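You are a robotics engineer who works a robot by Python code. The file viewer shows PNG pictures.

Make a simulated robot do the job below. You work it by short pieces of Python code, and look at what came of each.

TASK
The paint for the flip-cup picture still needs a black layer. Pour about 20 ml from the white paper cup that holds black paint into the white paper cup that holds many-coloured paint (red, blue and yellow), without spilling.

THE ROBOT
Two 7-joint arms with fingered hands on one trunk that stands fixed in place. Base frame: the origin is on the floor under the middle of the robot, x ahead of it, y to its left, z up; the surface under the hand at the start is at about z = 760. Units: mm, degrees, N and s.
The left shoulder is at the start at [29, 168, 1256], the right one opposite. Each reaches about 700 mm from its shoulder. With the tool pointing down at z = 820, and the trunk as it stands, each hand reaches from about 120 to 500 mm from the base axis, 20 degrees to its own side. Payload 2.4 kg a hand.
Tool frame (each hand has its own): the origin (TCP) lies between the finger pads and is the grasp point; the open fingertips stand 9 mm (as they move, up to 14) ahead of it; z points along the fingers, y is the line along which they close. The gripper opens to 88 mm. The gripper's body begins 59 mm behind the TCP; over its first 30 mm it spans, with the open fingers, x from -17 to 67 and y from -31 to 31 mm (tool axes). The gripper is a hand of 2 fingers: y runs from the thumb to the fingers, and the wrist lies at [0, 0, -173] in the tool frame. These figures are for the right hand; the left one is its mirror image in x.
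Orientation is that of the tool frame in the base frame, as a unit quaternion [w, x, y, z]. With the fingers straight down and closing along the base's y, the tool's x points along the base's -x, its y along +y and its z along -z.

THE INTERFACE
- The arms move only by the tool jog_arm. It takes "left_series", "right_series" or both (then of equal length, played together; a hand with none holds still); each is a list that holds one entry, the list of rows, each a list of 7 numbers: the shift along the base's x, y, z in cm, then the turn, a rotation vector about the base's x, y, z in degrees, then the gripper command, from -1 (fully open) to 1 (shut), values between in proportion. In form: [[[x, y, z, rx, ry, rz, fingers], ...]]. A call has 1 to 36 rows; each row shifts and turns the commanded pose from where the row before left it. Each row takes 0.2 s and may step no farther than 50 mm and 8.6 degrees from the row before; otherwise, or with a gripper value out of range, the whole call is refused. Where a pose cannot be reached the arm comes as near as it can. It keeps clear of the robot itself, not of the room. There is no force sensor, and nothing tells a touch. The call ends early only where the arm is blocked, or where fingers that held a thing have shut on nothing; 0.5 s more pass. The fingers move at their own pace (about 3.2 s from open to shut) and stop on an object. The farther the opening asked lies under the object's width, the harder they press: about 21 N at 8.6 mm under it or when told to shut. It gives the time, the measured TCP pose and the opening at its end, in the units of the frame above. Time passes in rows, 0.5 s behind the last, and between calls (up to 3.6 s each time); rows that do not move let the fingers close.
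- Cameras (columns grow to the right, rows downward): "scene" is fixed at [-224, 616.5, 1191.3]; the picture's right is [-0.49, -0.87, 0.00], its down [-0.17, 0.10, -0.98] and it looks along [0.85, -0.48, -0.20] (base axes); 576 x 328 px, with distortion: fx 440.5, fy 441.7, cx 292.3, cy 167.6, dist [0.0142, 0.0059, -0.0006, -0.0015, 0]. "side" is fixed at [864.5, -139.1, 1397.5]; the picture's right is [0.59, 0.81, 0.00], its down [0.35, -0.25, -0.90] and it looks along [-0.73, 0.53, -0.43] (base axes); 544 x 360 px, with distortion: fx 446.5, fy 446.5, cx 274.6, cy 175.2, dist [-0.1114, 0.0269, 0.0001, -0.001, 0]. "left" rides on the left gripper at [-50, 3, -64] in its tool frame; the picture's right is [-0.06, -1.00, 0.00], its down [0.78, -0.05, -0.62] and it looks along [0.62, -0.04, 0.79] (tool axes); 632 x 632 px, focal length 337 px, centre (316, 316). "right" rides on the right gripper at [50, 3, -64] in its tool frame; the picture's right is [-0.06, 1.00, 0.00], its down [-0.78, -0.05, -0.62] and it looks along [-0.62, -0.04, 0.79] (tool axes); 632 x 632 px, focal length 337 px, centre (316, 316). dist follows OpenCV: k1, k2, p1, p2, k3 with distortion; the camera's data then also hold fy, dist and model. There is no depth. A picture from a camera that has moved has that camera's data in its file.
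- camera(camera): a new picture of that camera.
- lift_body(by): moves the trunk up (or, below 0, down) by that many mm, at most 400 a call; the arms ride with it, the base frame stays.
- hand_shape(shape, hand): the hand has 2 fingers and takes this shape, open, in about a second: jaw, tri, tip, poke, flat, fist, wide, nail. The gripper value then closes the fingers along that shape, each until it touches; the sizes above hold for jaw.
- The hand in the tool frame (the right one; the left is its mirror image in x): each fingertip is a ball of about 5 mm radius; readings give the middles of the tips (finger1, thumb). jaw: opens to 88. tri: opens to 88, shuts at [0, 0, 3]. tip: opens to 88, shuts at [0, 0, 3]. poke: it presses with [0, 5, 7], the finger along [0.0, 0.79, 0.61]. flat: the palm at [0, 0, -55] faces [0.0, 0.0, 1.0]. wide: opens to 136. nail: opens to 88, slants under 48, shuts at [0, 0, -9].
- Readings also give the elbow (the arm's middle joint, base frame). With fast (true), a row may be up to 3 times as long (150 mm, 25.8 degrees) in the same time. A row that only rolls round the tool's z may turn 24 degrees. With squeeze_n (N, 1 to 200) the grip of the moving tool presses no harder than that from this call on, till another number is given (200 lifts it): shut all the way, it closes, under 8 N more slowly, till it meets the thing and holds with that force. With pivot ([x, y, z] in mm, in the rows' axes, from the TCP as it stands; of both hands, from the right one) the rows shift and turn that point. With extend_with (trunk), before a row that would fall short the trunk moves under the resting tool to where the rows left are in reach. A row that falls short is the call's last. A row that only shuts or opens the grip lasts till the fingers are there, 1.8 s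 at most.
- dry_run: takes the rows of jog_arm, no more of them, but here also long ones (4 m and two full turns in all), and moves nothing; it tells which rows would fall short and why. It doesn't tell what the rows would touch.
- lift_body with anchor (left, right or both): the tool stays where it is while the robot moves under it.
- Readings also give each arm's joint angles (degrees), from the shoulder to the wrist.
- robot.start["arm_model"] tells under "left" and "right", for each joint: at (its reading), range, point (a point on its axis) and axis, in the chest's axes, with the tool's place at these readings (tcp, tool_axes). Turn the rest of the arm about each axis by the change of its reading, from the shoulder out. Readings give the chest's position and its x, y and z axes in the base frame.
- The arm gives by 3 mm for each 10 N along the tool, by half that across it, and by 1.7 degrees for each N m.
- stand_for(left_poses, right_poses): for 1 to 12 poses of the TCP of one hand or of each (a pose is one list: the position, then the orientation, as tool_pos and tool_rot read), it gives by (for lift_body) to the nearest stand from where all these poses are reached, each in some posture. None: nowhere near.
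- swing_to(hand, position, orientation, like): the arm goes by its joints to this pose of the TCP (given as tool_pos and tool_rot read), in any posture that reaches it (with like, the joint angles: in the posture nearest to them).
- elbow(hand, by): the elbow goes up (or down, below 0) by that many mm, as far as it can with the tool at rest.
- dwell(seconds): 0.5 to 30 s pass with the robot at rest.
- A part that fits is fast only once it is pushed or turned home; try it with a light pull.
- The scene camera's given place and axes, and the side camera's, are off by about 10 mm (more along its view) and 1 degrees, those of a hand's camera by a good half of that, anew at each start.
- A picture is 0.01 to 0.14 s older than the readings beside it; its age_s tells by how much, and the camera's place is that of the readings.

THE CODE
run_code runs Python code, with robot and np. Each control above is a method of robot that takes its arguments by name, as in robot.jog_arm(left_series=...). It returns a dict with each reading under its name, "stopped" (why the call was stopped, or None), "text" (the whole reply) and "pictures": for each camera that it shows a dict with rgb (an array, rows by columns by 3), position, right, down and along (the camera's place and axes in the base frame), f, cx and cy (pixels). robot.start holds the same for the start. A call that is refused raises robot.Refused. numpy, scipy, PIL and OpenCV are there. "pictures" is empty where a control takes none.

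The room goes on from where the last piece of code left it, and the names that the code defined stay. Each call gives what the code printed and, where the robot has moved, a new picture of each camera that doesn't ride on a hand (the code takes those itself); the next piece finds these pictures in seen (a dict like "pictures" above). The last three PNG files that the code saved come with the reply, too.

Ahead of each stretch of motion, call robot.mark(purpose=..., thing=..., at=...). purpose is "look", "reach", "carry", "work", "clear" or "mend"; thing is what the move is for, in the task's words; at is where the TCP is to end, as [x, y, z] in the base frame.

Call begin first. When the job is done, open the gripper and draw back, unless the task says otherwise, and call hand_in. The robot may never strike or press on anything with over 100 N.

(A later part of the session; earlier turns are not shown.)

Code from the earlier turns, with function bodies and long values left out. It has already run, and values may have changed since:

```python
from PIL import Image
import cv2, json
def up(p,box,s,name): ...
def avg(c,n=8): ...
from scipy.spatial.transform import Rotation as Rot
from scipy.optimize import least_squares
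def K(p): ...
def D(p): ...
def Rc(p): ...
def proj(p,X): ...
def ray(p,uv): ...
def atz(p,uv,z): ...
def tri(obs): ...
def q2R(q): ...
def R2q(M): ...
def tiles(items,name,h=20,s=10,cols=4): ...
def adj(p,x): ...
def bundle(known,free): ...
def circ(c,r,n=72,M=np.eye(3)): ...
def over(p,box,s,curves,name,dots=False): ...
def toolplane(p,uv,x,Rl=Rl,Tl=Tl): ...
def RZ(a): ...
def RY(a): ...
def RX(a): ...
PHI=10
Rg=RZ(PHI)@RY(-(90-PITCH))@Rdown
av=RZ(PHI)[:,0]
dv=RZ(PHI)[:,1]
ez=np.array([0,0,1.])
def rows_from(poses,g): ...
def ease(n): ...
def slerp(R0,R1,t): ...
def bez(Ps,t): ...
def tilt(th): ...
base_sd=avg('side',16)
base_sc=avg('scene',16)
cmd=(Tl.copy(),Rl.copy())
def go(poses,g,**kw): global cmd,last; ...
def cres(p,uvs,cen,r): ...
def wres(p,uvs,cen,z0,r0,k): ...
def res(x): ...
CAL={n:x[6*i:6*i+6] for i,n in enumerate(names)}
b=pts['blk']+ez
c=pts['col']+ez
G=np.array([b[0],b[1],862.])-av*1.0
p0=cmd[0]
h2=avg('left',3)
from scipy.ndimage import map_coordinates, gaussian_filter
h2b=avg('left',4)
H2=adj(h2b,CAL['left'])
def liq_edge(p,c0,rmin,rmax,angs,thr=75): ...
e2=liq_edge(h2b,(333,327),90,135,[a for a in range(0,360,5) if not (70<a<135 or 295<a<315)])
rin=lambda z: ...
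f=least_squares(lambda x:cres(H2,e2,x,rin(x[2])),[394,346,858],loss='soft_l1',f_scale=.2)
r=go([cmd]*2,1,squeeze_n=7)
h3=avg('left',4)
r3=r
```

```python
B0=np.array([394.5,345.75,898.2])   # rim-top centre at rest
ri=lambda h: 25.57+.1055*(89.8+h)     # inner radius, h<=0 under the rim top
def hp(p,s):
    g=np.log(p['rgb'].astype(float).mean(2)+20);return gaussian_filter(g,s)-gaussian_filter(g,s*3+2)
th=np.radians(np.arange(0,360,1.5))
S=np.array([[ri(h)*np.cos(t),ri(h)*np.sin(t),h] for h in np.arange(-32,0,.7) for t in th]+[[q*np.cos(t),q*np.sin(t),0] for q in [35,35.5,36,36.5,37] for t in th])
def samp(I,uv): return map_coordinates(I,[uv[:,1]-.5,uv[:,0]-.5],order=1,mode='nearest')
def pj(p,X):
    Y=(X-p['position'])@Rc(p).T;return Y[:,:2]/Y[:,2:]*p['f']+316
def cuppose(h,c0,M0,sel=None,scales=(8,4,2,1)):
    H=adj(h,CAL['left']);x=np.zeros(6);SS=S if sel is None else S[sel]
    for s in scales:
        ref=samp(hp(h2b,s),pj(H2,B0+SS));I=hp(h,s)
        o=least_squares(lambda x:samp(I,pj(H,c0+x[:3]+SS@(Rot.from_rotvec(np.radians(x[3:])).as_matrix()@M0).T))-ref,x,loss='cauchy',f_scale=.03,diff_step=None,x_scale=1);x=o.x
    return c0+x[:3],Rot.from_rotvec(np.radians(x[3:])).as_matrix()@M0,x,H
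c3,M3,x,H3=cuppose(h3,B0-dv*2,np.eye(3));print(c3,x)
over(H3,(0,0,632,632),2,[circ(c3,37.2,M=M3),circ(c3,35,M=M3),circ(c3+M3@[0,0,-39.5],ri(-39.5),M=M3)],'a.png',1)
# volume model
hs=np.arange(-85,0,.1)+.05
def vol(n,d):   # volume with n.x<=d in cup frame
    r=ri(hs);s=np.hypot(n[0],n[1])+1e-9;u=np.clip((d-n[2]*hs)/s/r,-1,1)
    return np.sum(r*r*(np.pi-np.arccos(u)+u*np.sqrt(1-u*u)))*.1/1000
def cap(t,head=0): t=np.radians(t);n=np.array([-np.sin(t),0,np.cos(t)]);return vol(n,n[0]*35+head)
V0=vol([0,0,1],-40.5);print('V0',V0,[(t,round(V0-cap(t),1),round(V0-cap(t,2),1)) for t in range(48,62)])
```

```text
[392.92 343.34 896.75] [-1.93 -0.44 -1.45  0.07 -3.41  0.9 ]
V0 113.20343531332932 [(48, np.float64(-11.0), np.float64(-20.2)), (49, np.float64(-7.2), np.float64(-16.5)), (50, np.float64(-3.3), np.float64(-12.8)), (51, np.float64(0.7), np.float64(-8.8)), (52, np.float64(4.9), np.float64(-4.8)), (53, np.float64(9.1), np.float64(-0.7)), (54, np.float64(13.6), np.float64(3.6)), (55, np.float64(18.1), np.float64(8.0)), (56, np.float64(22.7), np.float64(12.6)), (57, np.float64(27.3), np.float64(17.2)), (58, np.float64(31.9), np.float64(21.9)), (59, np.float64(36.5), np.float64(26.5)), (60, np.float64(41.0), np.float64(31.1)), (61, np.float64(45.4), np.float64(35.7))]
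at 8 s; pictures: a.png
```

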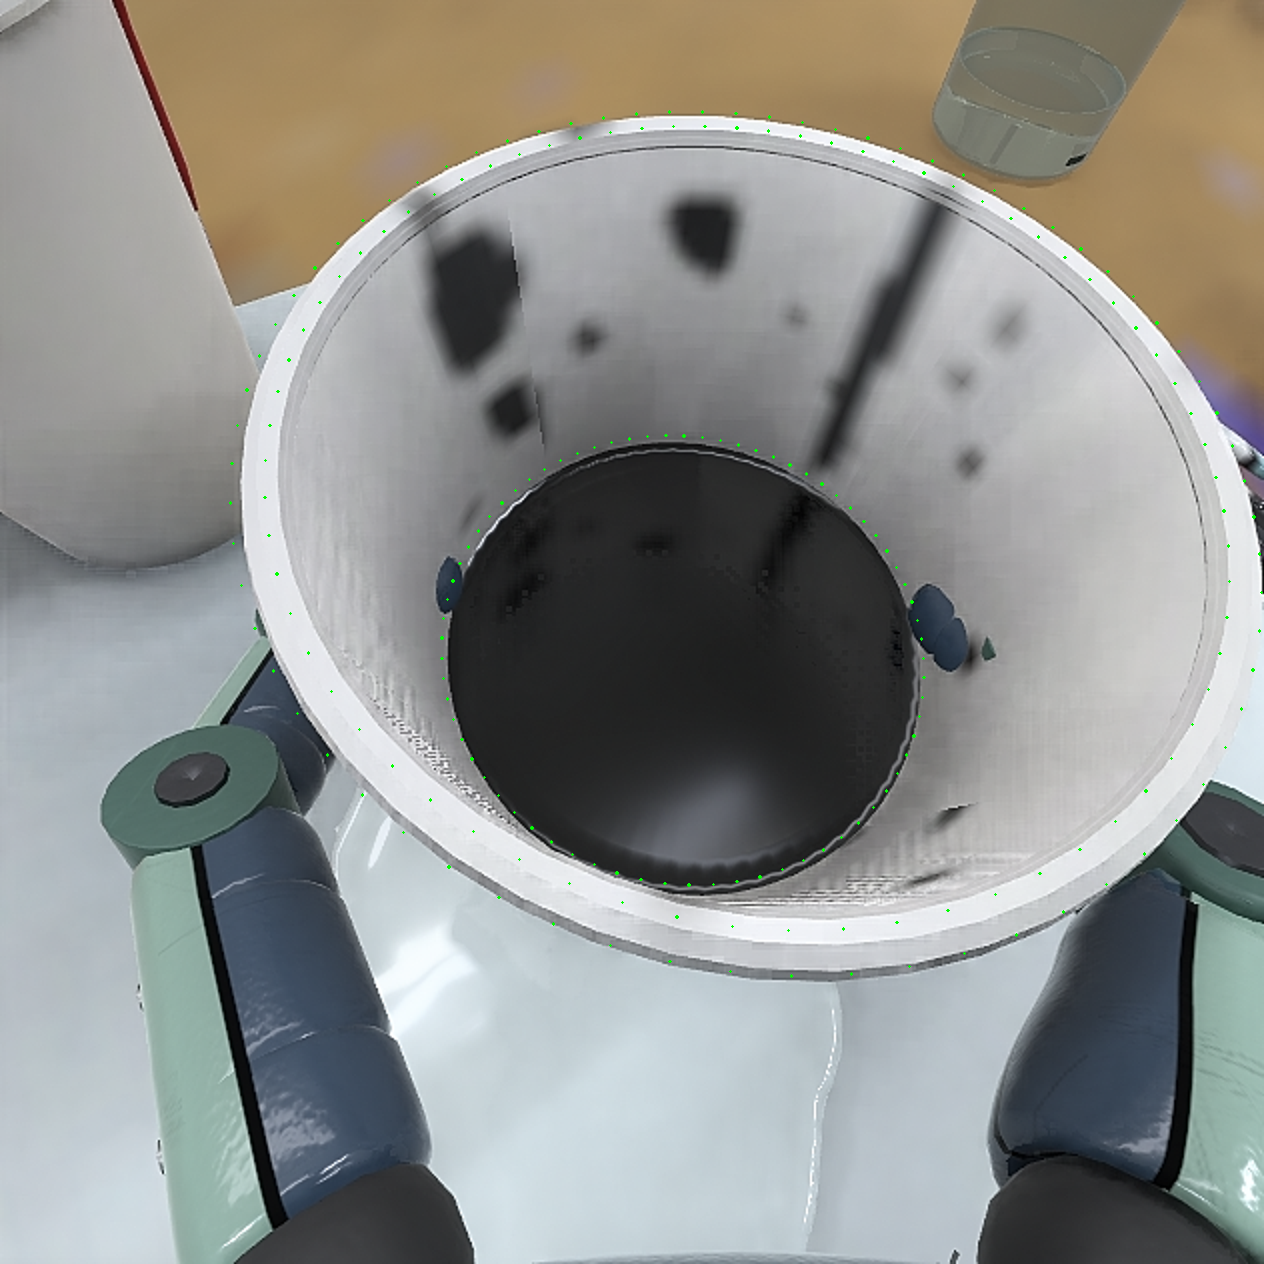

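```python
def oncone(H,uv,c0,M):
    o=M.T@(H['position']-c0);d=M.T@ray(H,uv);k=.1055;R0=ri(0)
    A=d[0]**2+d[1]**2-(k*d[2])**2;Bq=2*(o[0]*d[0]+o[1]*d[1]-k*d[2]*(R0+k*o[2]));C=o[0]**2+o[1]**2-(R0+k*o[2])**2
    ts=np.roots([A,Bq,C]).real;t=max(ts) if A>0 else min(ts);return o+t*d
def gray(h,s=.7): return gaussian_filter(h['rgb'].astype(np.float32).mean(2),s)
def rimedge(h,H,c0,M,r0,w,angs):
    g=gray(h);out=[]
    for t in np.radians(angs):
        q=np.arange(r0-w,r0+w,.03);uv=pj(H,c0+np.c_[q*np.cos(t),q*np.sin(t),0*q]@M.T)
        if uv.min()<2 or uv.max()>630: continue
        s=np.gradient(gaussian_filter(samp(g,uv),2));i=np.argmax(s)
        if 2<i<len(q)-3: out.append(uv[i])
    return np.array(out)
def rimres(H,uv,c0,M,r0):
    d=np.c_[(uv-316)/H['f'],np.ones(len(uv))]@Rc(H)@M;o=M.T@(H['position']-c0);X=o-d*(o[2]/d[:,2:]);return np.hypot(X[:,0],X[:,1])-r0
e=rimedge(h2b,H2,B0,np.eye(3),35,1,range(0,360,4))
f=least_squares(lambda x:rimres(H2,e,x[:3],RX(x[3])@RY(x[4]),35.0),np.r_[B0,0,0],loss='cauchy',f_scale=.05);print(f.x,np.median(abs(f.fun)))
Bref=f.x[:3];Mref=RX(f.x[3])@RY(f.x[4])
spuv=[(221,143),(340,113),(282,165),(242,201),(390,154),(497,159),(473,187),(479,228),(409,222)]
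SP=np.array([oncone(H2,uv,Bref,Mref) for uv in spuv])
def spots(h,H,c0,M,use,w=14):
    g0=gray(h2b,1);g=gray(h,1);out=[]
    for i in use:
        k=34 if i==0 else 22 if i==1 else 13
        t=cv2.getRectSubPix(g0,(2*k+1,2*k+1),(spuv[i][0]-.5,spuv[i][1]-.5));u=pj(H,(c0+M@SP[i])[None])[0]
        I=cv2.getRectSubPix(g,(2*(k+w)+1,)*2,(float(u[0]-.5),float(u[1]-.5)));m=cv2.matchTemplate(I,t,cv2.TM_CCOEFF_NORMED)
        y,x=np.unravel_index(m.argmax(),m.shape)
        if m.max()<.8 or min(x,y)==0 or max(x,y)==2*w: continue
        sub=lambda a,b,c:.5*(a-c)/(a-2*b+c)
        out.append((i,u+[x-w+sub(*m[y,x-1:x+2]),y-w+sub(*m[y-1:y+2,x])]))
    return out
def cuppose(h,c0,M0,use=range(9),angs=range(0,360,4)):
    H=adj(h,CAL['left'])
    for it,w in enumerate([None,2,1.2,.7,.5]):
        sp=spots(h,H,c0,M0,use,20 if it==0 else 8);idx=[i for i,_ in sp];U=np.array([u for _,u in sp])
        e=rimedge(h,H,c0,M0,35,w,angs) if w else None
        def rs(x):
            M=Rot.from_rotvec(np.radians(x[3:])).as_matrix()@M0;r=list((pj(H,c0+x[:3]+SP[idx]@M.T)-U).ravel()/.5)
            return np.r_[r,rimres(H,e,c0+x[:3],M,35)/.1 if w else x/2]
        o=least_squares(rs,np.zeros(6),loss='soft_l1' if it<2 else 'cauchy');c0=c0+o.x[:3];M0=Rot.from_rotvec(np.radians(o.x[3:])).as_matrix()@M0
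    print(' fit: spots',idx,'med',np.median(abs(o.fun)).round(2),'p90',np.percentile(abs(o.fun),90).round(2))
    return c0,M0,H
c3,M3,H3=cuppose(h3,Bref-dv*2,Mref);print(c3,np.degrees(Rot.from_matrix(M3).as_rotvec()))
def level(h,H,c0,M,e):
    X=np.array([oncone(H,uv,c0,M) for uv in e]);n=M.T@ez
    f=least_squares(lambda x:X@(M.T@RX(x[1])@RY(x[2])@ez)-x[0],[np.median(X@n),0,0],loss='cauchy',f_scale=.2)
    n2=M.T@RX(f.x[1])@RY(f.x[2])@ez
    print(' level',f.x,'med res',np.median(abs(f.fun)).round(2),'V free',round(vol(n2,f.x[0]),2),'V horiz',round(vol(n,np.median(X@n)),2));return n2,f.x[0]
level(h2b,H2,Bref,Mref,e2)
e3=liq_edge(h3,(342,333),90,135,[a for a in range(0,360,5) if not (70<a<135 or 295<a<315 or a>335 or 185<a<215)]);level(h3,H3,c3,M3,e3)
over(H3,(0,0,632,632),2,[circ(c3,37.2,M=M3),circ(c3,35,M=M3),circ(c3+M3@[0,0,-39.5],ri(-39.5),M=M3)],'a.png',1)
```

```text
[393.97 345.83 898.05  -0.08   0.04] 0.027794873473261816
 fit: spots [0, 1, 2, 3, 4, 6, 7, 8] med 1.25 p90 4.9
[393.78 342.53 896.07] [ 1.74 -1.06  0.2 ]
 level [-39.62   0.03  -1.72] med res 0.2 V free 115.79 V horiz 115.8
 level [-39.31  -0.08  -2.72] med res 0.59 V free 116.67 V horiz 117.73
at 8 s; pictures: a.png
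```

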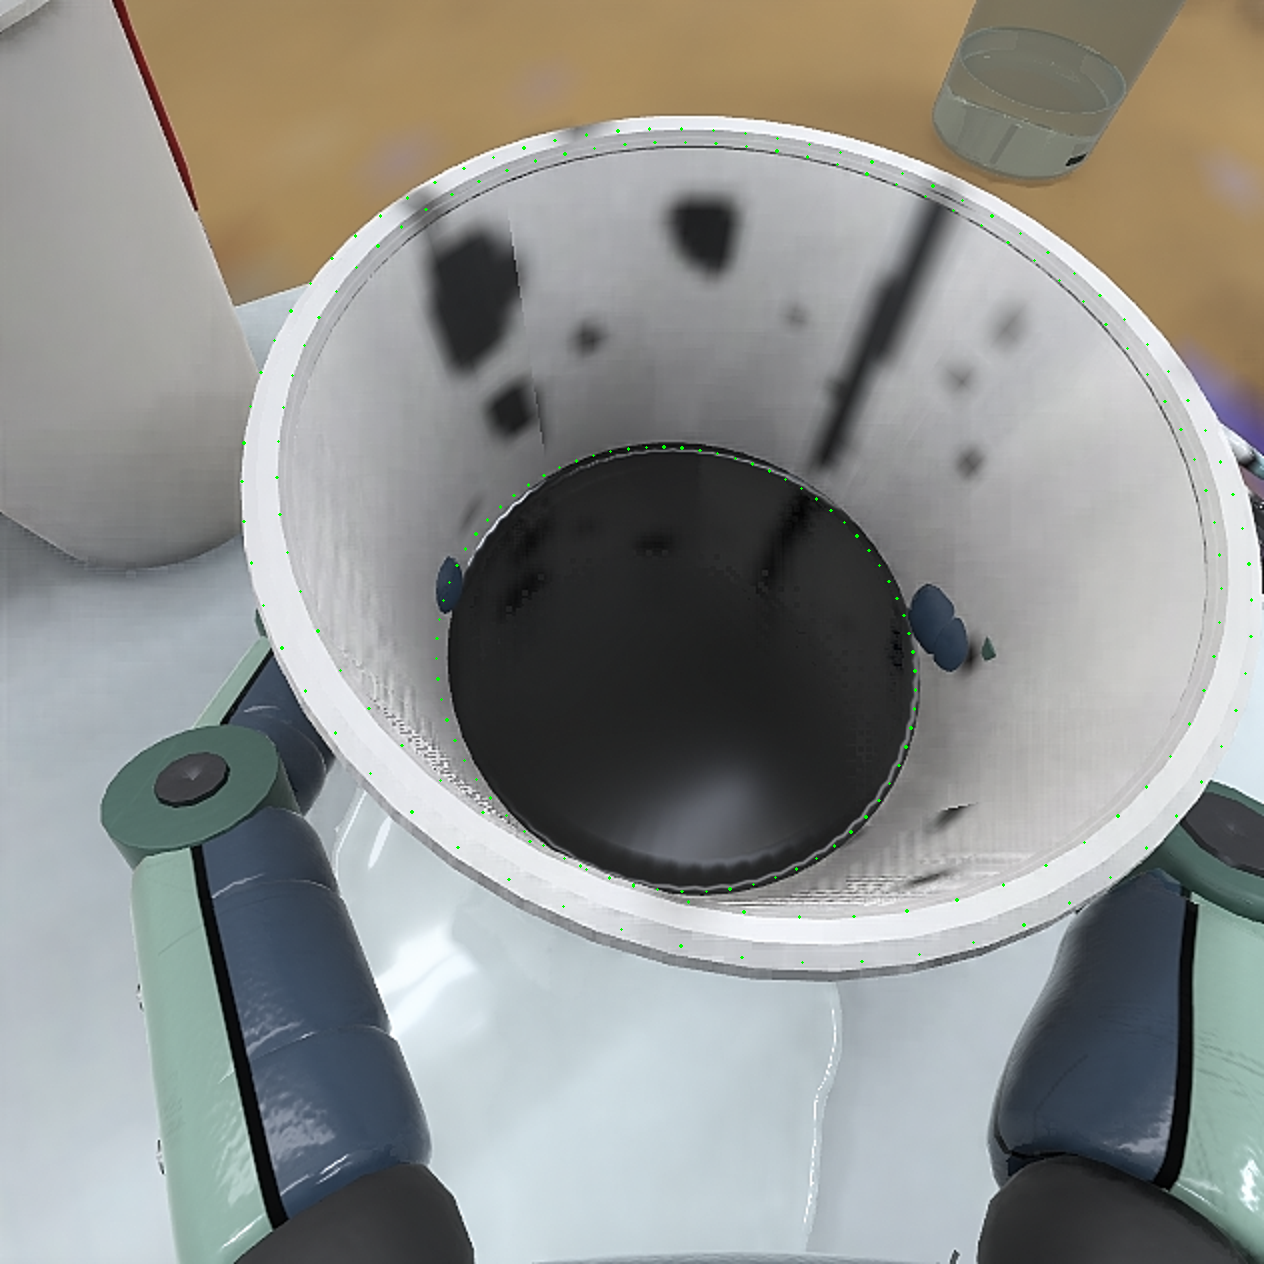

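```python
T0=np.radians(PHI+90)
def ovs(X,ov): return 1-ov[0]/35*np.clip((X[...,2]+88)/88,0,None)*np.cos(2*(np.arctan2(X[...,1],X[...,0])-T0-np.radians(ov[1])))
def dfm(X,ov): X=np.array(X,float);Y=X.copy();Y[...,:2]*=ovs(X,ov)[...,None];return Y
def rimedge(h,H,c0,M,ov,w,angs):
    g=gray(h);out=[]
    for t in np.radians(angs):
        q=np.arange(35-w,35+w,.03);uv=pj(H,c0+dfm(np.c_[q*np.cos(t),q*np.sin(t),0*q],ov)@M.T)
        if uv.min()<2 or uv.max()>630: continue
        v=samp(g,uv)
        if v.min()<100: continue
        s=np.gradient(gaussian_filter(v,2));i=np.argmax(s)
        if 2<i<len(q)-3: out.append(uv[i])
    return np.array(out)
def rays(H,uv,c0,M): return M.T@(H['position']-c0),np.c_[(uv-316)/H['f'],np.ones(len(uv))]@Rc(H)@M
def rimres(H,uv,c0,M,ov):
    o,d=rays(H,uv,c0,M);X=o-d*(o[2]/d[:,2:]);return np.hypot(X[:,0],X[:,1])-35*ovs(X,ov)
def cuppose(h,c0,M0,ov,use=range(9),angs=range(0,360,4)):
    H=adj(h,CAL['left']);ov=np.array(ov,float)
    for it,w in enumerate([None,2.5,2,1.2,.7,.5]):
        sp=spots(h,H,c0,M0,use,20 if it==0 else 10);idx=[i for i,_ in sp];U=np.array([u for _,u in sp])
        e=rimedge(h,H,c0,M0,ov,w,angs) if w else None
        def rs(x):
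            M=Rot.from_rotvec(np.radians(x[3:6])).as_matrix()@M0;o_=ov+x[6:];r=list((pj(H,c0+x[:3]+dfm(SP[idx],o_)@M.T)-U).ravel()/.5)
            return np.r_[r,rimres(H,e,c0+x[:3],M,o_)/.1 if w else x/np.array([2,2,1,1,2,2,.2,1]),o_[1]/10]
        o=least_squares(rs,np.zeros(8),loss='soft_l1' if it<3 else 'cauchy');c0=c0+o.x[:3];M0=Rot.from_rotvec(np.radians(o.x[3:6])).as_matrix()@M0;ov=ov+o.x[6:]
    print(' fit: spots',idx,'med',np.median(abs(o.fun)).round(2),'p90',np.percentile(abs(o.fun),90).round(2),'c',c0,'rot',np.degrees(Rot.from_matrix(M0).as_rotvec()),'tilt',np.degrees(np.arccos(M0[2,2])).round(2),'ov',ov)
    return c0,M0,ov,H
def onwall(H,uv,c0,M,ov):
    o,d=rays(H,np.atleast_2d(np.array(uv,float)),c0,M);t=np.arange(170,20,-.05);out=[]
    for dd in d:
        X=o+t[:,None]*dd;f=np.hypot(X[:,0],X[:,1])-ri(X[:,2])*ovs(X,ov);out.append(X[np.argmax(f<0)])
    return np.array(out)
def wline(n,d,ov,N=360):
    t=np.linspace(0,2*np.pi,N);h=np.full(N,-40.)
    for i in range(25):
        X=dfm(np.c_[ri(h)*np.cos(t),ri(h)*np.sin(t),h],ov);h=(d-X[:,:2]@n[:2])/n[2]
    return X
def level(cp,e):
    c0,M,ov,H=cp;X=onwall(H,e,c0,M,ov);n=M.T@ez
    def rs(n,d):
        U=pj(H,c0+wline(n,d,ov)@M.T);i=np.argmin(((e[:,None]-U[None,:-1])**2).sum(2),1);tt=U[i+1]-U[i];tt/=np.linalg.norm(tt,axis=1)[:,None];w=e-U[i];return w[:,0]*tt[:,1]-w[:,1]*tt[:,0]
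    f1=least_squares(lambda x:rs(n,x[0]),[np.median(X@n)],loss='cauchy',f_scale=.7)
    nn=lambda x:M.T@RX(x[1])@RY(x[2])@ez
    f=least_squares(lambda x:rs(nn(x),x[0]),[f1.x[0],0,0],loss='cauchy',f_scale=.7)
    rim=dfm(circ([0,0,0],35,360),ov);head=f1.x[0]-(rim@n).min()
    print(' level horiz d',f1.x,'res',np.median(abs(f1.fun)).round(2),'V',round(vol(n,f1.x[0]),2),'head',round(head,2),'| free',f.x,np.median(abs(f.fun)).round(2),'V',round(vol(nn(f.x),f.x[0]),2),'head',round(f.x[0]-(rim@nn(f.x)).min(),2))
    return n,f1.x[0],nn(f.x),f.x[0]
def show(cp,lv,name='a.png'):
    c0,M,ov,H=cp;over(H,(0,0,632,632),2,[c0+X@M.T for X in [dfm(circ([0,0,0],35),ov),wline(lv[2],lv[3],ov,72)]],name,1)
cp2=cuppose(h2b,Bref,Mref,[0,0]);level(cp2,e2)
cp3=cuppose(h3,Bref-dv*2,Mref,[1,0]);lv=level(cp3,e3);show(cp3,lv)
```

```text
fit: spots [0, 1, 2, 3, 4, 5, 6, 7, 8] med 0.16 p90 0.71 c [393.95 345.81 898.04] rot [-0.07 -0.01  0.02] tilt 0.07 ov [-0.03 -0.07]
 level horiz d [-39.03] res 1.1 V 117.65 head -38.99 | free [-39.66  -0.    -1.8 ] 0.42 V 115.67 head -38.56
 fit: spots [0, 1, 2, 3, 4, 6, 7, 8] med 0.88 p90 4.74 c [393.32 342.09 895.43] rot [ 2.38 -2.96  0.97] tilt 3.79 ov [-0.55 -2.37]
 level horiz d [-38.42] res 2.16 V 119.21 head -36.12 | free [-39.93  -1.04  -4.49] 1.74 V 114.66 head -37.6
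at 8 s; pictures: a.png
```

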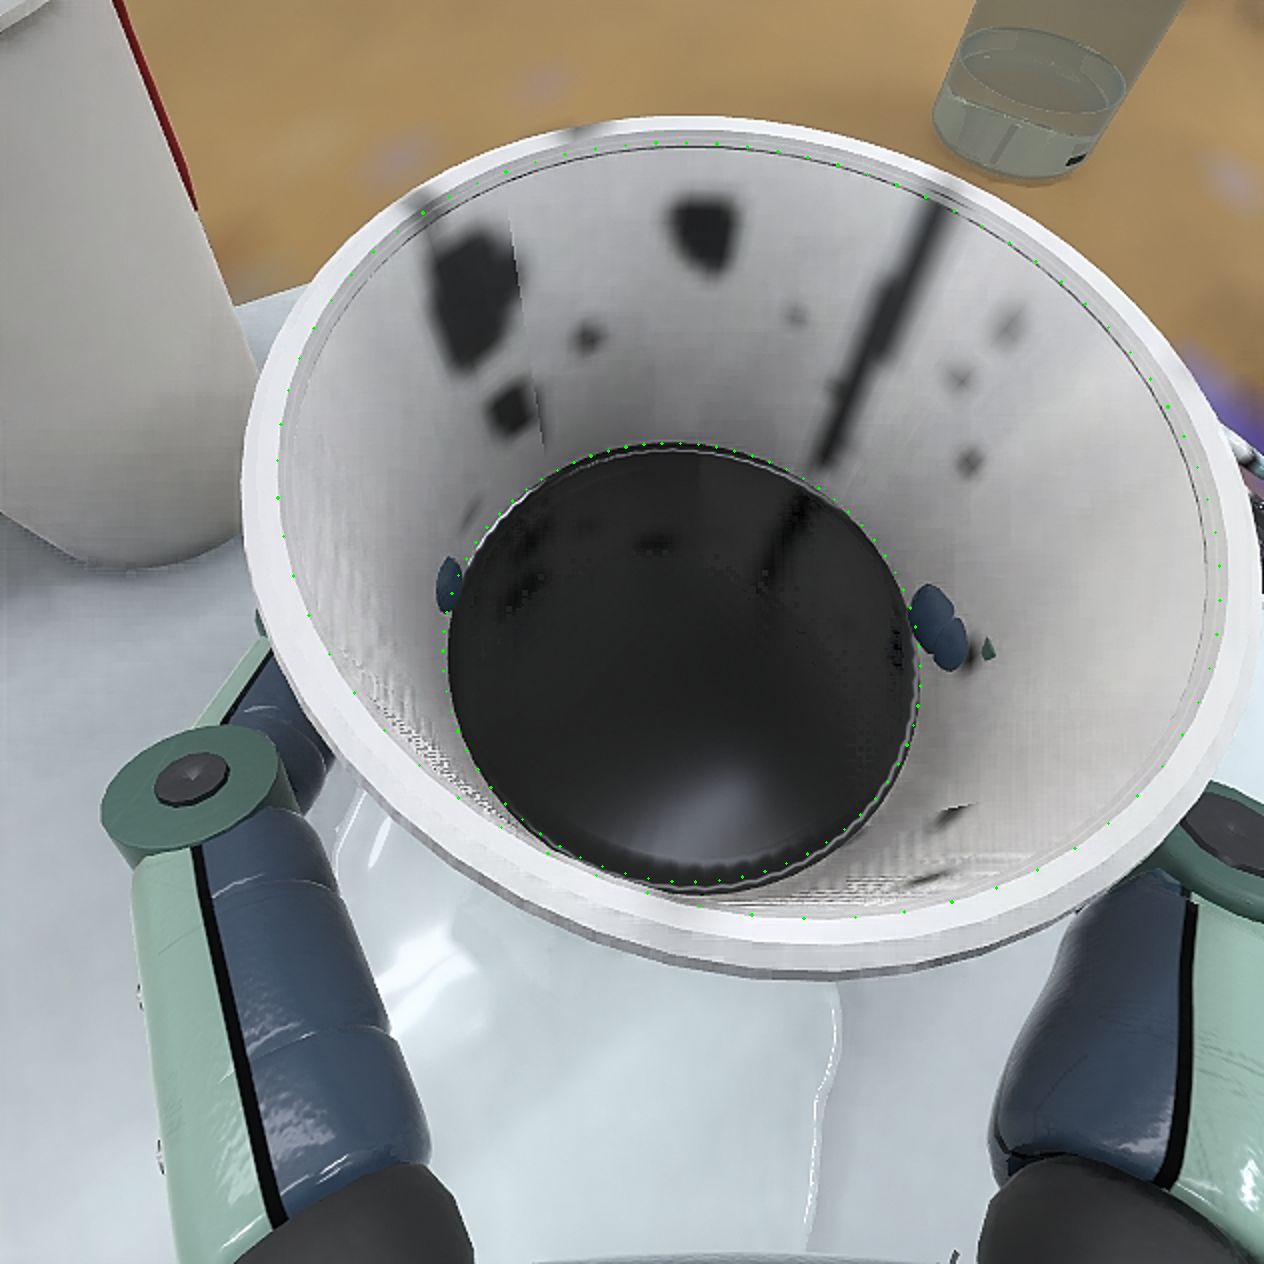

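```python
man=np.array([(690,129),(500,168),(370,252),(300,355),(278,460),(308,610),(400,748),(550,855),(700,904),(830,917),(1000,885),(1120,815),(1200,700),(1227,560),(1190,410),(1100,285),(1000,207),(850,147)])/2
el=cv2.fitEllipse(man.astype(np.float32))
X=np.array([atz(H3,u,898.05) for u in man]);
f=least_squares(lambda x:rimres(H3,man,np.r_[x[:2],898.05],np.eye(3),x[2:4])+x[4],[393,343,1,0,0]);print(f.x,f.fun)
cc=np.r_[f.x[:2],898.05]
e=rimedge(h3,H3,cc,np.eye(3),f.x[2:4],.9,range(10,370,10))
for nm,ee,z,HH in [('rim',e,898.05,H3),('liq',e3,858.68,H3),('liq0',e2,858.68,H2)]:
    X=np.array([atz(HH,u,z) for u in ee]);ff=least_squares(lambda x:np.linalg.norm(X[:,:2]-x[:2],axis=1)-x[2],[393,343,33]);Y=X[:,:2]-ff.x[:2]
    print(nm,ff.x,[(int(np.degrees(np.arctan2(y[1],y[0]))-PHI),round(float(np.hypot(*y)),1)) for y in Y])
for i,u in spots(h3,H3,cc,Mref,range(9),20): print(i,SP[i],atz(H3,u,SP[i][2]+898.05)-cc-SP[i])
```

```text
[393.93 343.06   1.03 -14.83   0.5 ] [-0.23 -0.17  0.19  0.21  0.03 -0.16 -0.09 -0.06 -0.09  0.05  0.16  0.24 -0.05 -0.2  -0.2  -0.01  0.33  0.05]
rim [394.13 342.91  34.56] [(0, 34.9), (10, 34.7), (20, 34.6), (30, 34.4), (40, 34.3), (50, 34.1), (60, 33.9), (70, 33.8), (80, 33.9), (90, 33.9), (100, 34.1), (110, 34.4), (120, 34.7), (130, 35.0), (139, 35.3), (149, 35.6), (-180, 35.7), (-170, 35.5), (-160, 35.2), (-150, 34.7), (-140, 34.3), (-130, 33.9), (-120, 33.5), (-110, 33.2), (-100, 33.1), (-90, 33.1), (-80, 34.8), (-70, 34.9), (-60, 35.1), (-50, 35.3), (-39, 35.7), (-29, 35.8), (-9, 35.0)]
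liq [394.4  343.2   30.19] [(-101, 28.6), (-106, 29.5), (-112, 29.6), (-117, 29.8), (-123, 29.8), (-128, 30.0), (-133, 30.2), (-138, 30.3), (-142, 30.5), (-147, 30.6), (-152, 30.7), (-156, 30.8), (-160, 30.9), (-165, 31.0), (144, 30.8), (140, 30.7), (135, 30.5), (131, 30.4), (127, 30.4), (122, 30.2), (118, 30.0), (113, 29.9), (108, 29.9), (103, 29.7), (97, 29.6), (63, 29.0), (57, 29.1), (51, 29.1), (46, 29.4), (40, 30.2), (34, 30.4), (28, 30.4), (22, 30.7), (17, 30.7), (11, 30.7), (6, 30.8), (0, 30.9), (-4, 30.9), (-9, 30.9), (-14, 30.9), (-20, 30.7), (-25, 30.6), (-46, 30.0), (-51, 30.0), (-57, 29.8), (-62, 29.7), (-68, 29.6)]
liq0 [394.5  345.8   30.82] [(-94, 30.2), (-100, 30.0), (-105, 30.9), (-110, 30.9), (-116, 30.9), (-121, 31.0), (-126, 30.9), (-131, 31.0), (-136, 30.9), (-141, 31.0), (-146, 30.9), (-151, 30.9), (-155, 30.9), (-159, 30.9), (-164, 30.9), (144, 30.2), (139, 30.8), (135, 30.9), (131, 30.9), (126, 30.9), (121, 30.9), (116, 30.9), (112, 30.9), (106, 31.0), (101, 30.9), (96, 30.8), (90, 30.9), (85, 30.9), (79, 30.9), (73, 30.8), (68, 30.6), (62, 30.4), (56, 30.4), (50, 30.3), (45, 30.8), (39, 30.9), (33, 30.9), (28, 31.0), (22, 31.0), (17, 31.0), (12, 31.0), (6, 30.8), (1, 30.8), (-3, 31.1), (-8, 30.9), (-13, 30.9), (-18, 30.9), (-24, 30.9), (-44, 30.5), (-50, 30.8), (-55, 30.9), (-60, 31.0), (-66, 31.0), (-71, 31.0), (-77, 30.9), (-83, 30.7), (-88, 30.4)]
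0 [16.39 29.83 -9.57] [-0.07 -0.98  0.  ]
1 [32.97  8.52 -9.35] [-0.13  0.02  0.  ]
2 [ 26.1   20.07 -20.09] [-0.12 -0.62 -0.  ]
3 [ 16.87  27.69 -24.84] [-0.11 -0.94 -0.  ]
4 [ 32.97  -4.56 -16.65] [-0.46  0.51  0.  ]
5 [ 24.2  -24.34  -6.81] [-0.47  1.29  0.  ]
6 [ 24.28 -23.15 -14.17] [-0.38  1.26 -0.  ]
7 [ 18.6  -27.21 -19.77] [-0.53  1.44 -0.  ]
8 [ 28.24 -14.36 -31.88] [-0.57  0.97  0.  ]
at 8 s; pictures: none, as the robot has not moved
```

```python
def uax(ov): t=T0+np.radians(ov[1]);return np.array([np.cos(t),np.sin(t),0])
def dfm(X,ov): X=np.array(X,float);u=uax(ov);return X-ov[0]/35*(X@u)[...,None]*u
def undfm(X,ov): u=uax(ov);s=ov[0]/35;return X+s/(1-s)*(X@u)[...,None]*u
def ovs(X,ov): Y=undfm(X,ov);return np.hypot(X[...,0],X[...,1])/np.hypot(Y[...,0],Y[...,1])
def cuppose(h,c0,M0,ov,use=range(9),angs=range(0,360,4),ws=(None,1.2,.8,.5,.4)):
    H=adj(h,CAL['left']);ov=np.array(ov,float)
    for it,w in enumerate(ws):
        sp=spots(h,H,c0,M0,use,20 if it==0 else 14);idx=[i for i,_ in sp];U=np.array([u for _,u in sp])
        e=rimedge(h,H,c0,M0,ov,w,angs) if w else None
        def rs(x):
            M=Rot.from_rotvec(np.radians(x[3:6])).as_matrix()@M0;o_=ov+x[6:];r=list((pj(H,c0+x[:3]+dfm(SP[idx],o_)@M.T)-U).ravel()/.5)
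            return np.r_[r,rimres(H,e,c0+x[:3],M,o_)/.1 if w else x/np.array([1,1,1,1,2,1,.4,1]),o_[1]/10]
        o=least_squares(rs,np.zeros(8),loss='soft_l1' if it<1 else 'cauchy');c0=c0+o.x[:3];M0=Rot.from_rotvec(np.radians(o.x[3:6])).as_matrix()@M0;ov=ov+o.x[6:]
    print(' fit: spots',idx,'med',np.median(abs(o.fun)).round(2),'p90',np.percentile(abs(o.fun),90).round(2),'c',c0,'rot',np.degrees(Rot.from_matrix(M0).as_rotvec()),'tilt',np.degrees(np.arccos(M0[2,2])).round(2),'ov',ov)
    return c0,M0,ov,H
cp3=cuppose(h3,np.array([393.7,343.1,898.05]),Mref,[1.6,0]);lv=level(cp3,e3);show(cp3,lv)
# target level before
def tl(z): return circ([c[0],c[1],z],ri(z-898))
over(adj(base_sd,CAL['side']),(372,235,426,272),22,[circ(c,37),tl(884)],'b.png',1)
# path
Gm=np.array(r3['left_tool_pos']);rimc_off=cp3[0]-Gm;lipoff=rimc_off+dv*35.5;print(rimc_off)
C0=np.array([c[0],c[1],898.])
def pourpose(t,up=36,back=7): return C0+ez*up-dv*back-tilt(t)@lipoff,tilt(t)@Rg
fing=np.array([[0,30,4],[0,37,-11],[-6,37,-11],[6,37,-11],[0,38,-33],[-6,38,-33],[6,38,-33],[0,22,-62],[0,25,-75],[17,22,-70]])
body=np.vstack([circ([0,0,h],ri(h)+.4,36) for h in np.arange(-90,1,5)])+rimc_off
tb=np.vstack([circ(C0+ez*h,37.3 if h>-3 else ri(h)+.4,72) for h in [0,-2]+list(range(-5,-90,-5))])
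def clr(p,Rr):
    A=p+body@(Rr@Rg.T).T;F=p+fing@Rr.T
    return round(np.linalg.norm(A[:,None]-tb[None],axis=2).min(),1),round(np.linalg.norm(F[:,None]-tb[None],axis=2).min()-7,1),round(A[:,2].min()-808.5,1)
for t in [40,45,50,55,60]: print(t,pourpose(t)[0],clr(*pourpose(t)),clr(*pourpose(t,32)))
E=pourpose(42,40,9)
carry=[(bez([G,G+ez*55,E[0]-dv*30+ez*4,E[0]],t),tilt(42*np.clip((t-.15)/.85,0,1)**1.3)@Rg) for t in ease(20)]
for p,Rr in carry: print(p,clr(p,Rr))
```

```text
fit: spots [0, 1, 2, 3, 4, 5, 6, 7, 8] med 0.2 p90 0.61 c [393.34 343.38 898.11] rot [-0.14 -0.29 -0.21] tilt 0.32 ov [ 1.64 -3.11]
 level horiz d [-38.79] res 1.62 V 118.31 head -38.6 | free [-39.79  -0.52  -2.39] 0.5 V 115.25 head -38.49
[ 1.64 -2.22 33.91]
40 [440.68 408.93 929.26] (np.float64(5.2), np.float64(3.4), np.float64(62.7)) (np.float64(2.4), np.float64(1.3), np.float64(58.7))
45 [440.72 408.7  933.38] (np.float64(9.0), np.float64(3.2), np.float64(68.6)) (np.float64(6.1), np.float64(0.2), np.float64(64.6))
50 [440.7  408.83 937.51] (np.float64(13.0), np.float64(4.2), np.float64(75.0)) (np.float64(9.9), np.float64(0.5), np.float64(71.0))
55 [440.61 409.31 941.61] (np.float64(16.9), np.float64(6.0), np.float64(81.7)) (np.float64(13.5), np.float64(2.1), np.float64(77.7))
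60 [440.47 410.13 945.65] (np.float64(20.7), np.float64(8.2), np.float64(88.8)) (np.float64(17.0), np.float64(4.3), np.float64(84.8))
[393.3  345.66 862.  ] (np.float64(52.1), np.float64(56.9), np.float64(-2.6))
[393.3  345.66 863.01] (np.float64(52.1), np.float64(56.8), np.float64(-1.6))
[393.39 345.72 865.98] (np.float64(52.0), np.float64(56.2), np.float64(1.4))
[393.75 345.94 870.7 ] (np.float64(52.1), np.float64(54.5), np.float64(6.1))
[394.65 346.5  876.86] (np.float64(52.0), np.float64(52.3), np.float64(12.3))
[396.35 347.59 884.06] (np.float64(51.2), np.float64(49.8), np.float64(19.5))
[399.07 349.4  891.85] (np.float64(49.3), np.float64(46.1), np.float64(26.8))
[402.88 352.05 899.79] (np.float64(46.5), np.float64(41.9), np.float64(33.9))
[407.68 355.6  907.45] (np.float64(43.0), np.float64(37.4), np.float64(40.6))
[413.22 360.01 914.47] (np.float64(39.1), np.float64(32.8), np.float64(46.8))
[419.13 365.17 920.58] (np.float64(35.3), np.float64(28.5), np.float64(52.1))
[424.93 370.86 925.6 ] (np.float64(31.5), np.float64(24.6), np.float64(56.6))
[430.2  376.85 929.48] (np.float64(27.9), np.float64(19.9), np.float64(60.2))
[434.57 382.85 932.24] (np.float64(24.6), np.float64(15.8), np.float64(63.0))
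[437.83 388.59 934.01] (np.float64(21.6), np.float64(12.5), np.float64(65.1))
[439.94 393.82 934.97] (np.float64(18.7), np.float64(9.9), np.float64(66.6))
[441.05 398.34 935.34] (np.float64(16.2), np.float64(8.0), np.float64(67.6))
[441.4  401.99 935.33] (np.float64(14.0), np.float64(6.8), np.float64(68.3))
[441.33 404.66 935.15] (np.float64(12.4), np.float64(6.1), np.float64(68.7))
[441.14 406.28 934.98] (np.float64(11.5), np.float64(5.7), np.float64(68.9))
[441.05 406.83 934.91] (np.float64(11.1), np.float64(5.6), np.float64(69.0))
at 8 s; pictures: a.png, b.png
```

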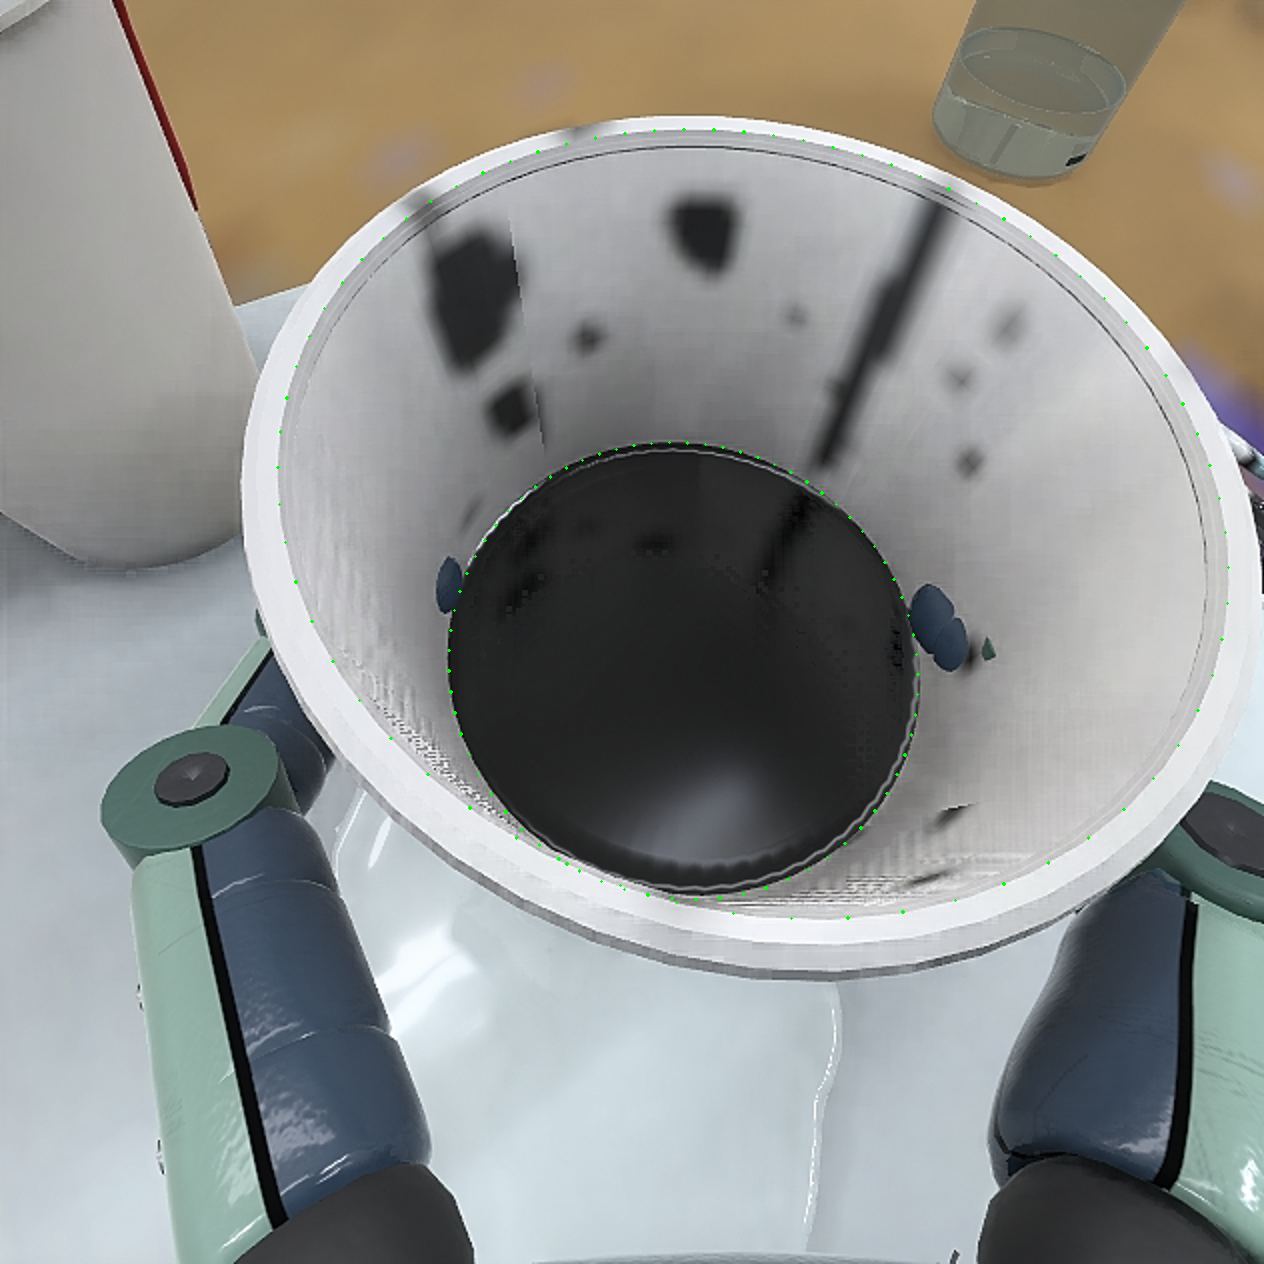

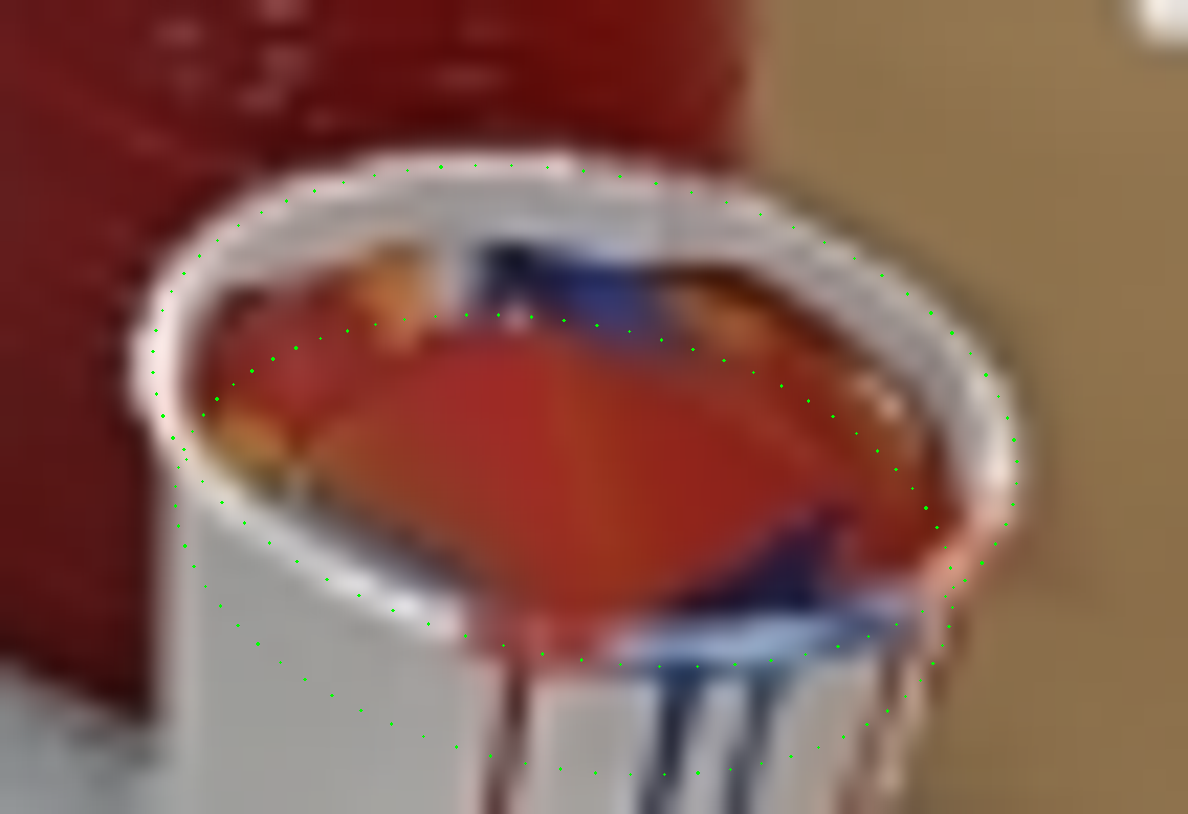

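```python
def rect(p,z,n=400,R=40):
    g=np.linspace(-R,R,n);X,Y=np.meshgrid(g,-g);W=np.c_[X.ravel()+c[0],Y.ravel()+c[1],np.full(n*n,z)];uv=proj(p,W).reshape(n,n,2).astype(np.float32)-.5
    im=cv2.remap(p['rgb'],uv[...,0],uv[...,1],cv2.INTER_CUBIC);cv2.circle(im,(n//2,n//2),int(ri(z-898)/R*n/2),(0,255,0),1);return im
A=adj(base_sd,CAL['side']);Bc=adj(base_sc,CAL['scene'])
Image.fromarray(np.vstack([np.hstack([rect(p,z) for z in [878,882,886,890]]) for p in [A,Bc]])).save('a.png')
for p,Rr in carry[::2]:
    Hh=dict(H3);dR=Rr@Rg.T;Hh['position']=p+dR@(H3['position']-Gm)
    for k in ['right','down','along']: Hh[k]=dR@H3[k]
    print(p,pj(Hh,np.array([C0-ez*14,C0+av*35])).ravel())
```

```text
[393.3  345.66 862.  ] [ -99.8    25.32  -75.28 -113.69]
[393.39 345.72 865.98] [-83.46  44.87 -60.52 -89.3 ]
[394.65 346.5  876.86] [-45.37  93.35 -25.87 -29.8 ]
[399.07 349.4  891.85] [ -9.8  146.69   7.91  32.79]
[407.68 355.6  907.45] [  2.61 187.53  23.75  75.03]
[419.13 365.17 920.58] [ -0.25 224.4   28.14 107.74]
[430.2  376.85 929.48] [-10.36 256.01  28.87 131.37]
[437.83 388.59 934.01] [-16.86 278.16  35.07 144.92]
[441.05 398.34 935.34] [-12.93 287.92  50.01 149.04]
[441.33 404.66 935.15] [ -2.94 288.58  66.52 147.89]
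[441.05 406.83 934.91] [  2.2  287.55  73.64 146.74]
at 8 s; pictures: a.png
```

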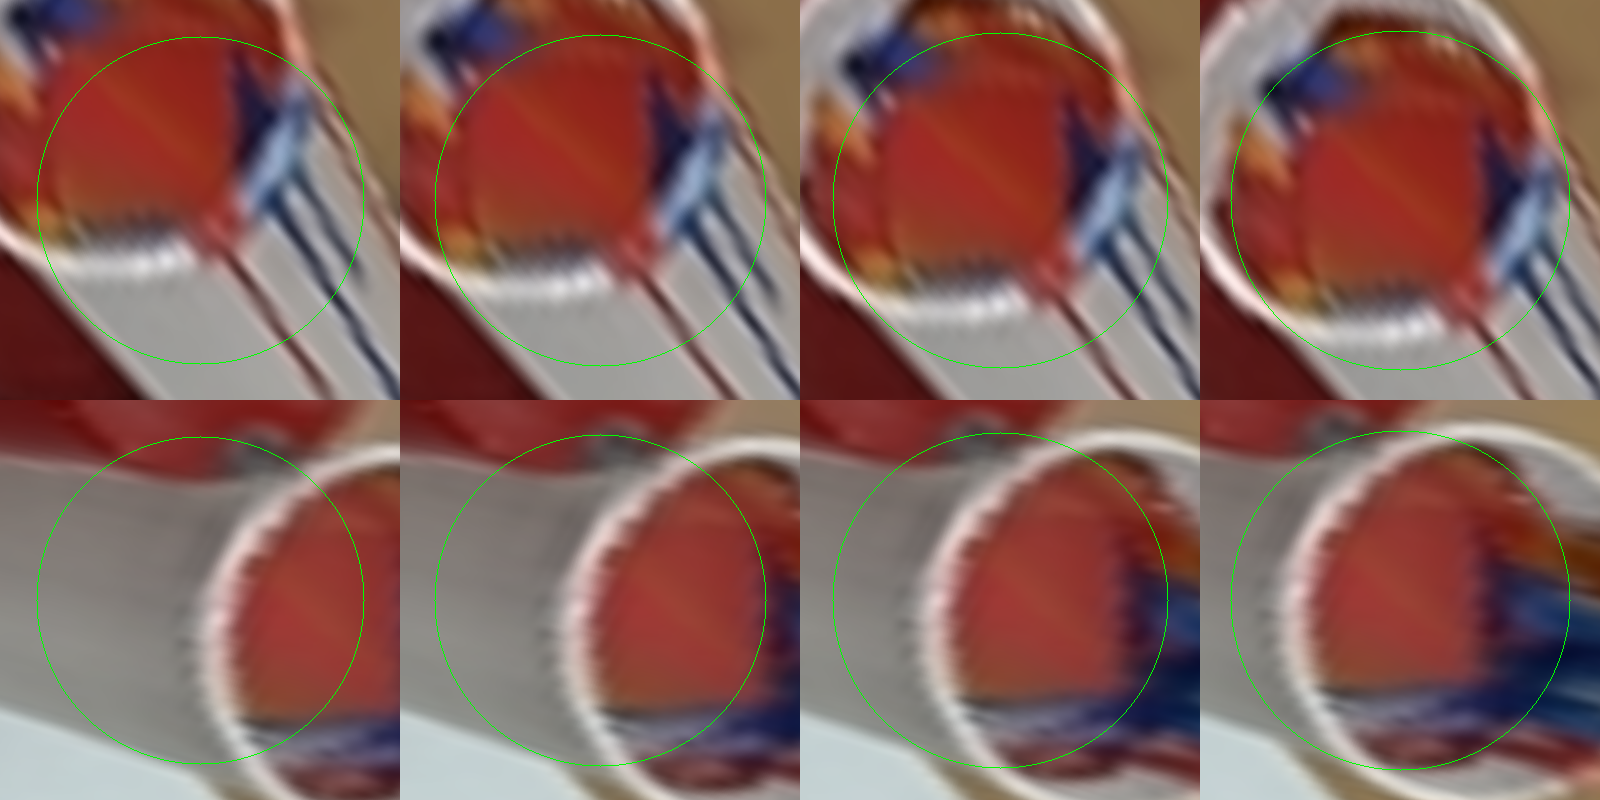

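```python
E=pourpose(40,43,10)
carry=[(bez([G,G+ez*55,E[0]-dv*30+ez*4,E[0]],t),tilt(40*np.clip((t-.15)/.85,0,1)**1.3)@Rg) for t in ease(22)]
print(robot.dry_run(left_series=[rows_from(carry,1)])['text'])
robot.mark(purpose='carry',thing='white paper cup that holds black paint',at=[float(x) for x in E[0]])
r=go(carry,1,squeeze_n=5)
h4=avg('left',3);r4=r;Image.fromarray(h4['rgb']).resize((1264,1264),Image.BICUBIC).save('a.png')
def views():
    a=Image.fromarray(avg('side',2)['rgb']).crop((320,180,440,310)).resize((720,780),Image.BICUBIC)
    b_=Image.fromarray(avg('scene',2)['rgb']).crop((120,198,270,328)).resize((900,780),Image.BICUBIC)
    Image.fromarray(np.hstack([np.array(a),np.array(b_)])).save('v.png')
views()
```

```text
every row is in reach
left fingertips at the last pose, as now bent (base frame): [[440.0, 428.0, 917.0], [448.0, 379.0, 959.0]]
t 13.4 stopped None pos [440.6, 405.9, 938.0] err [-0.6  -0.08  1.74] [0.08 0.1  0.14] w 54.3 [[0.1, 30.2, 4.0], [0.0, -33.1, 2.7]] [9.7, 66.3, -38.1, 77.8, 56.6, 13.4, 144.4] [66.6, 408.5, 1136.3]
at 13 s; pictures: scene, side, a.png, v.png
```

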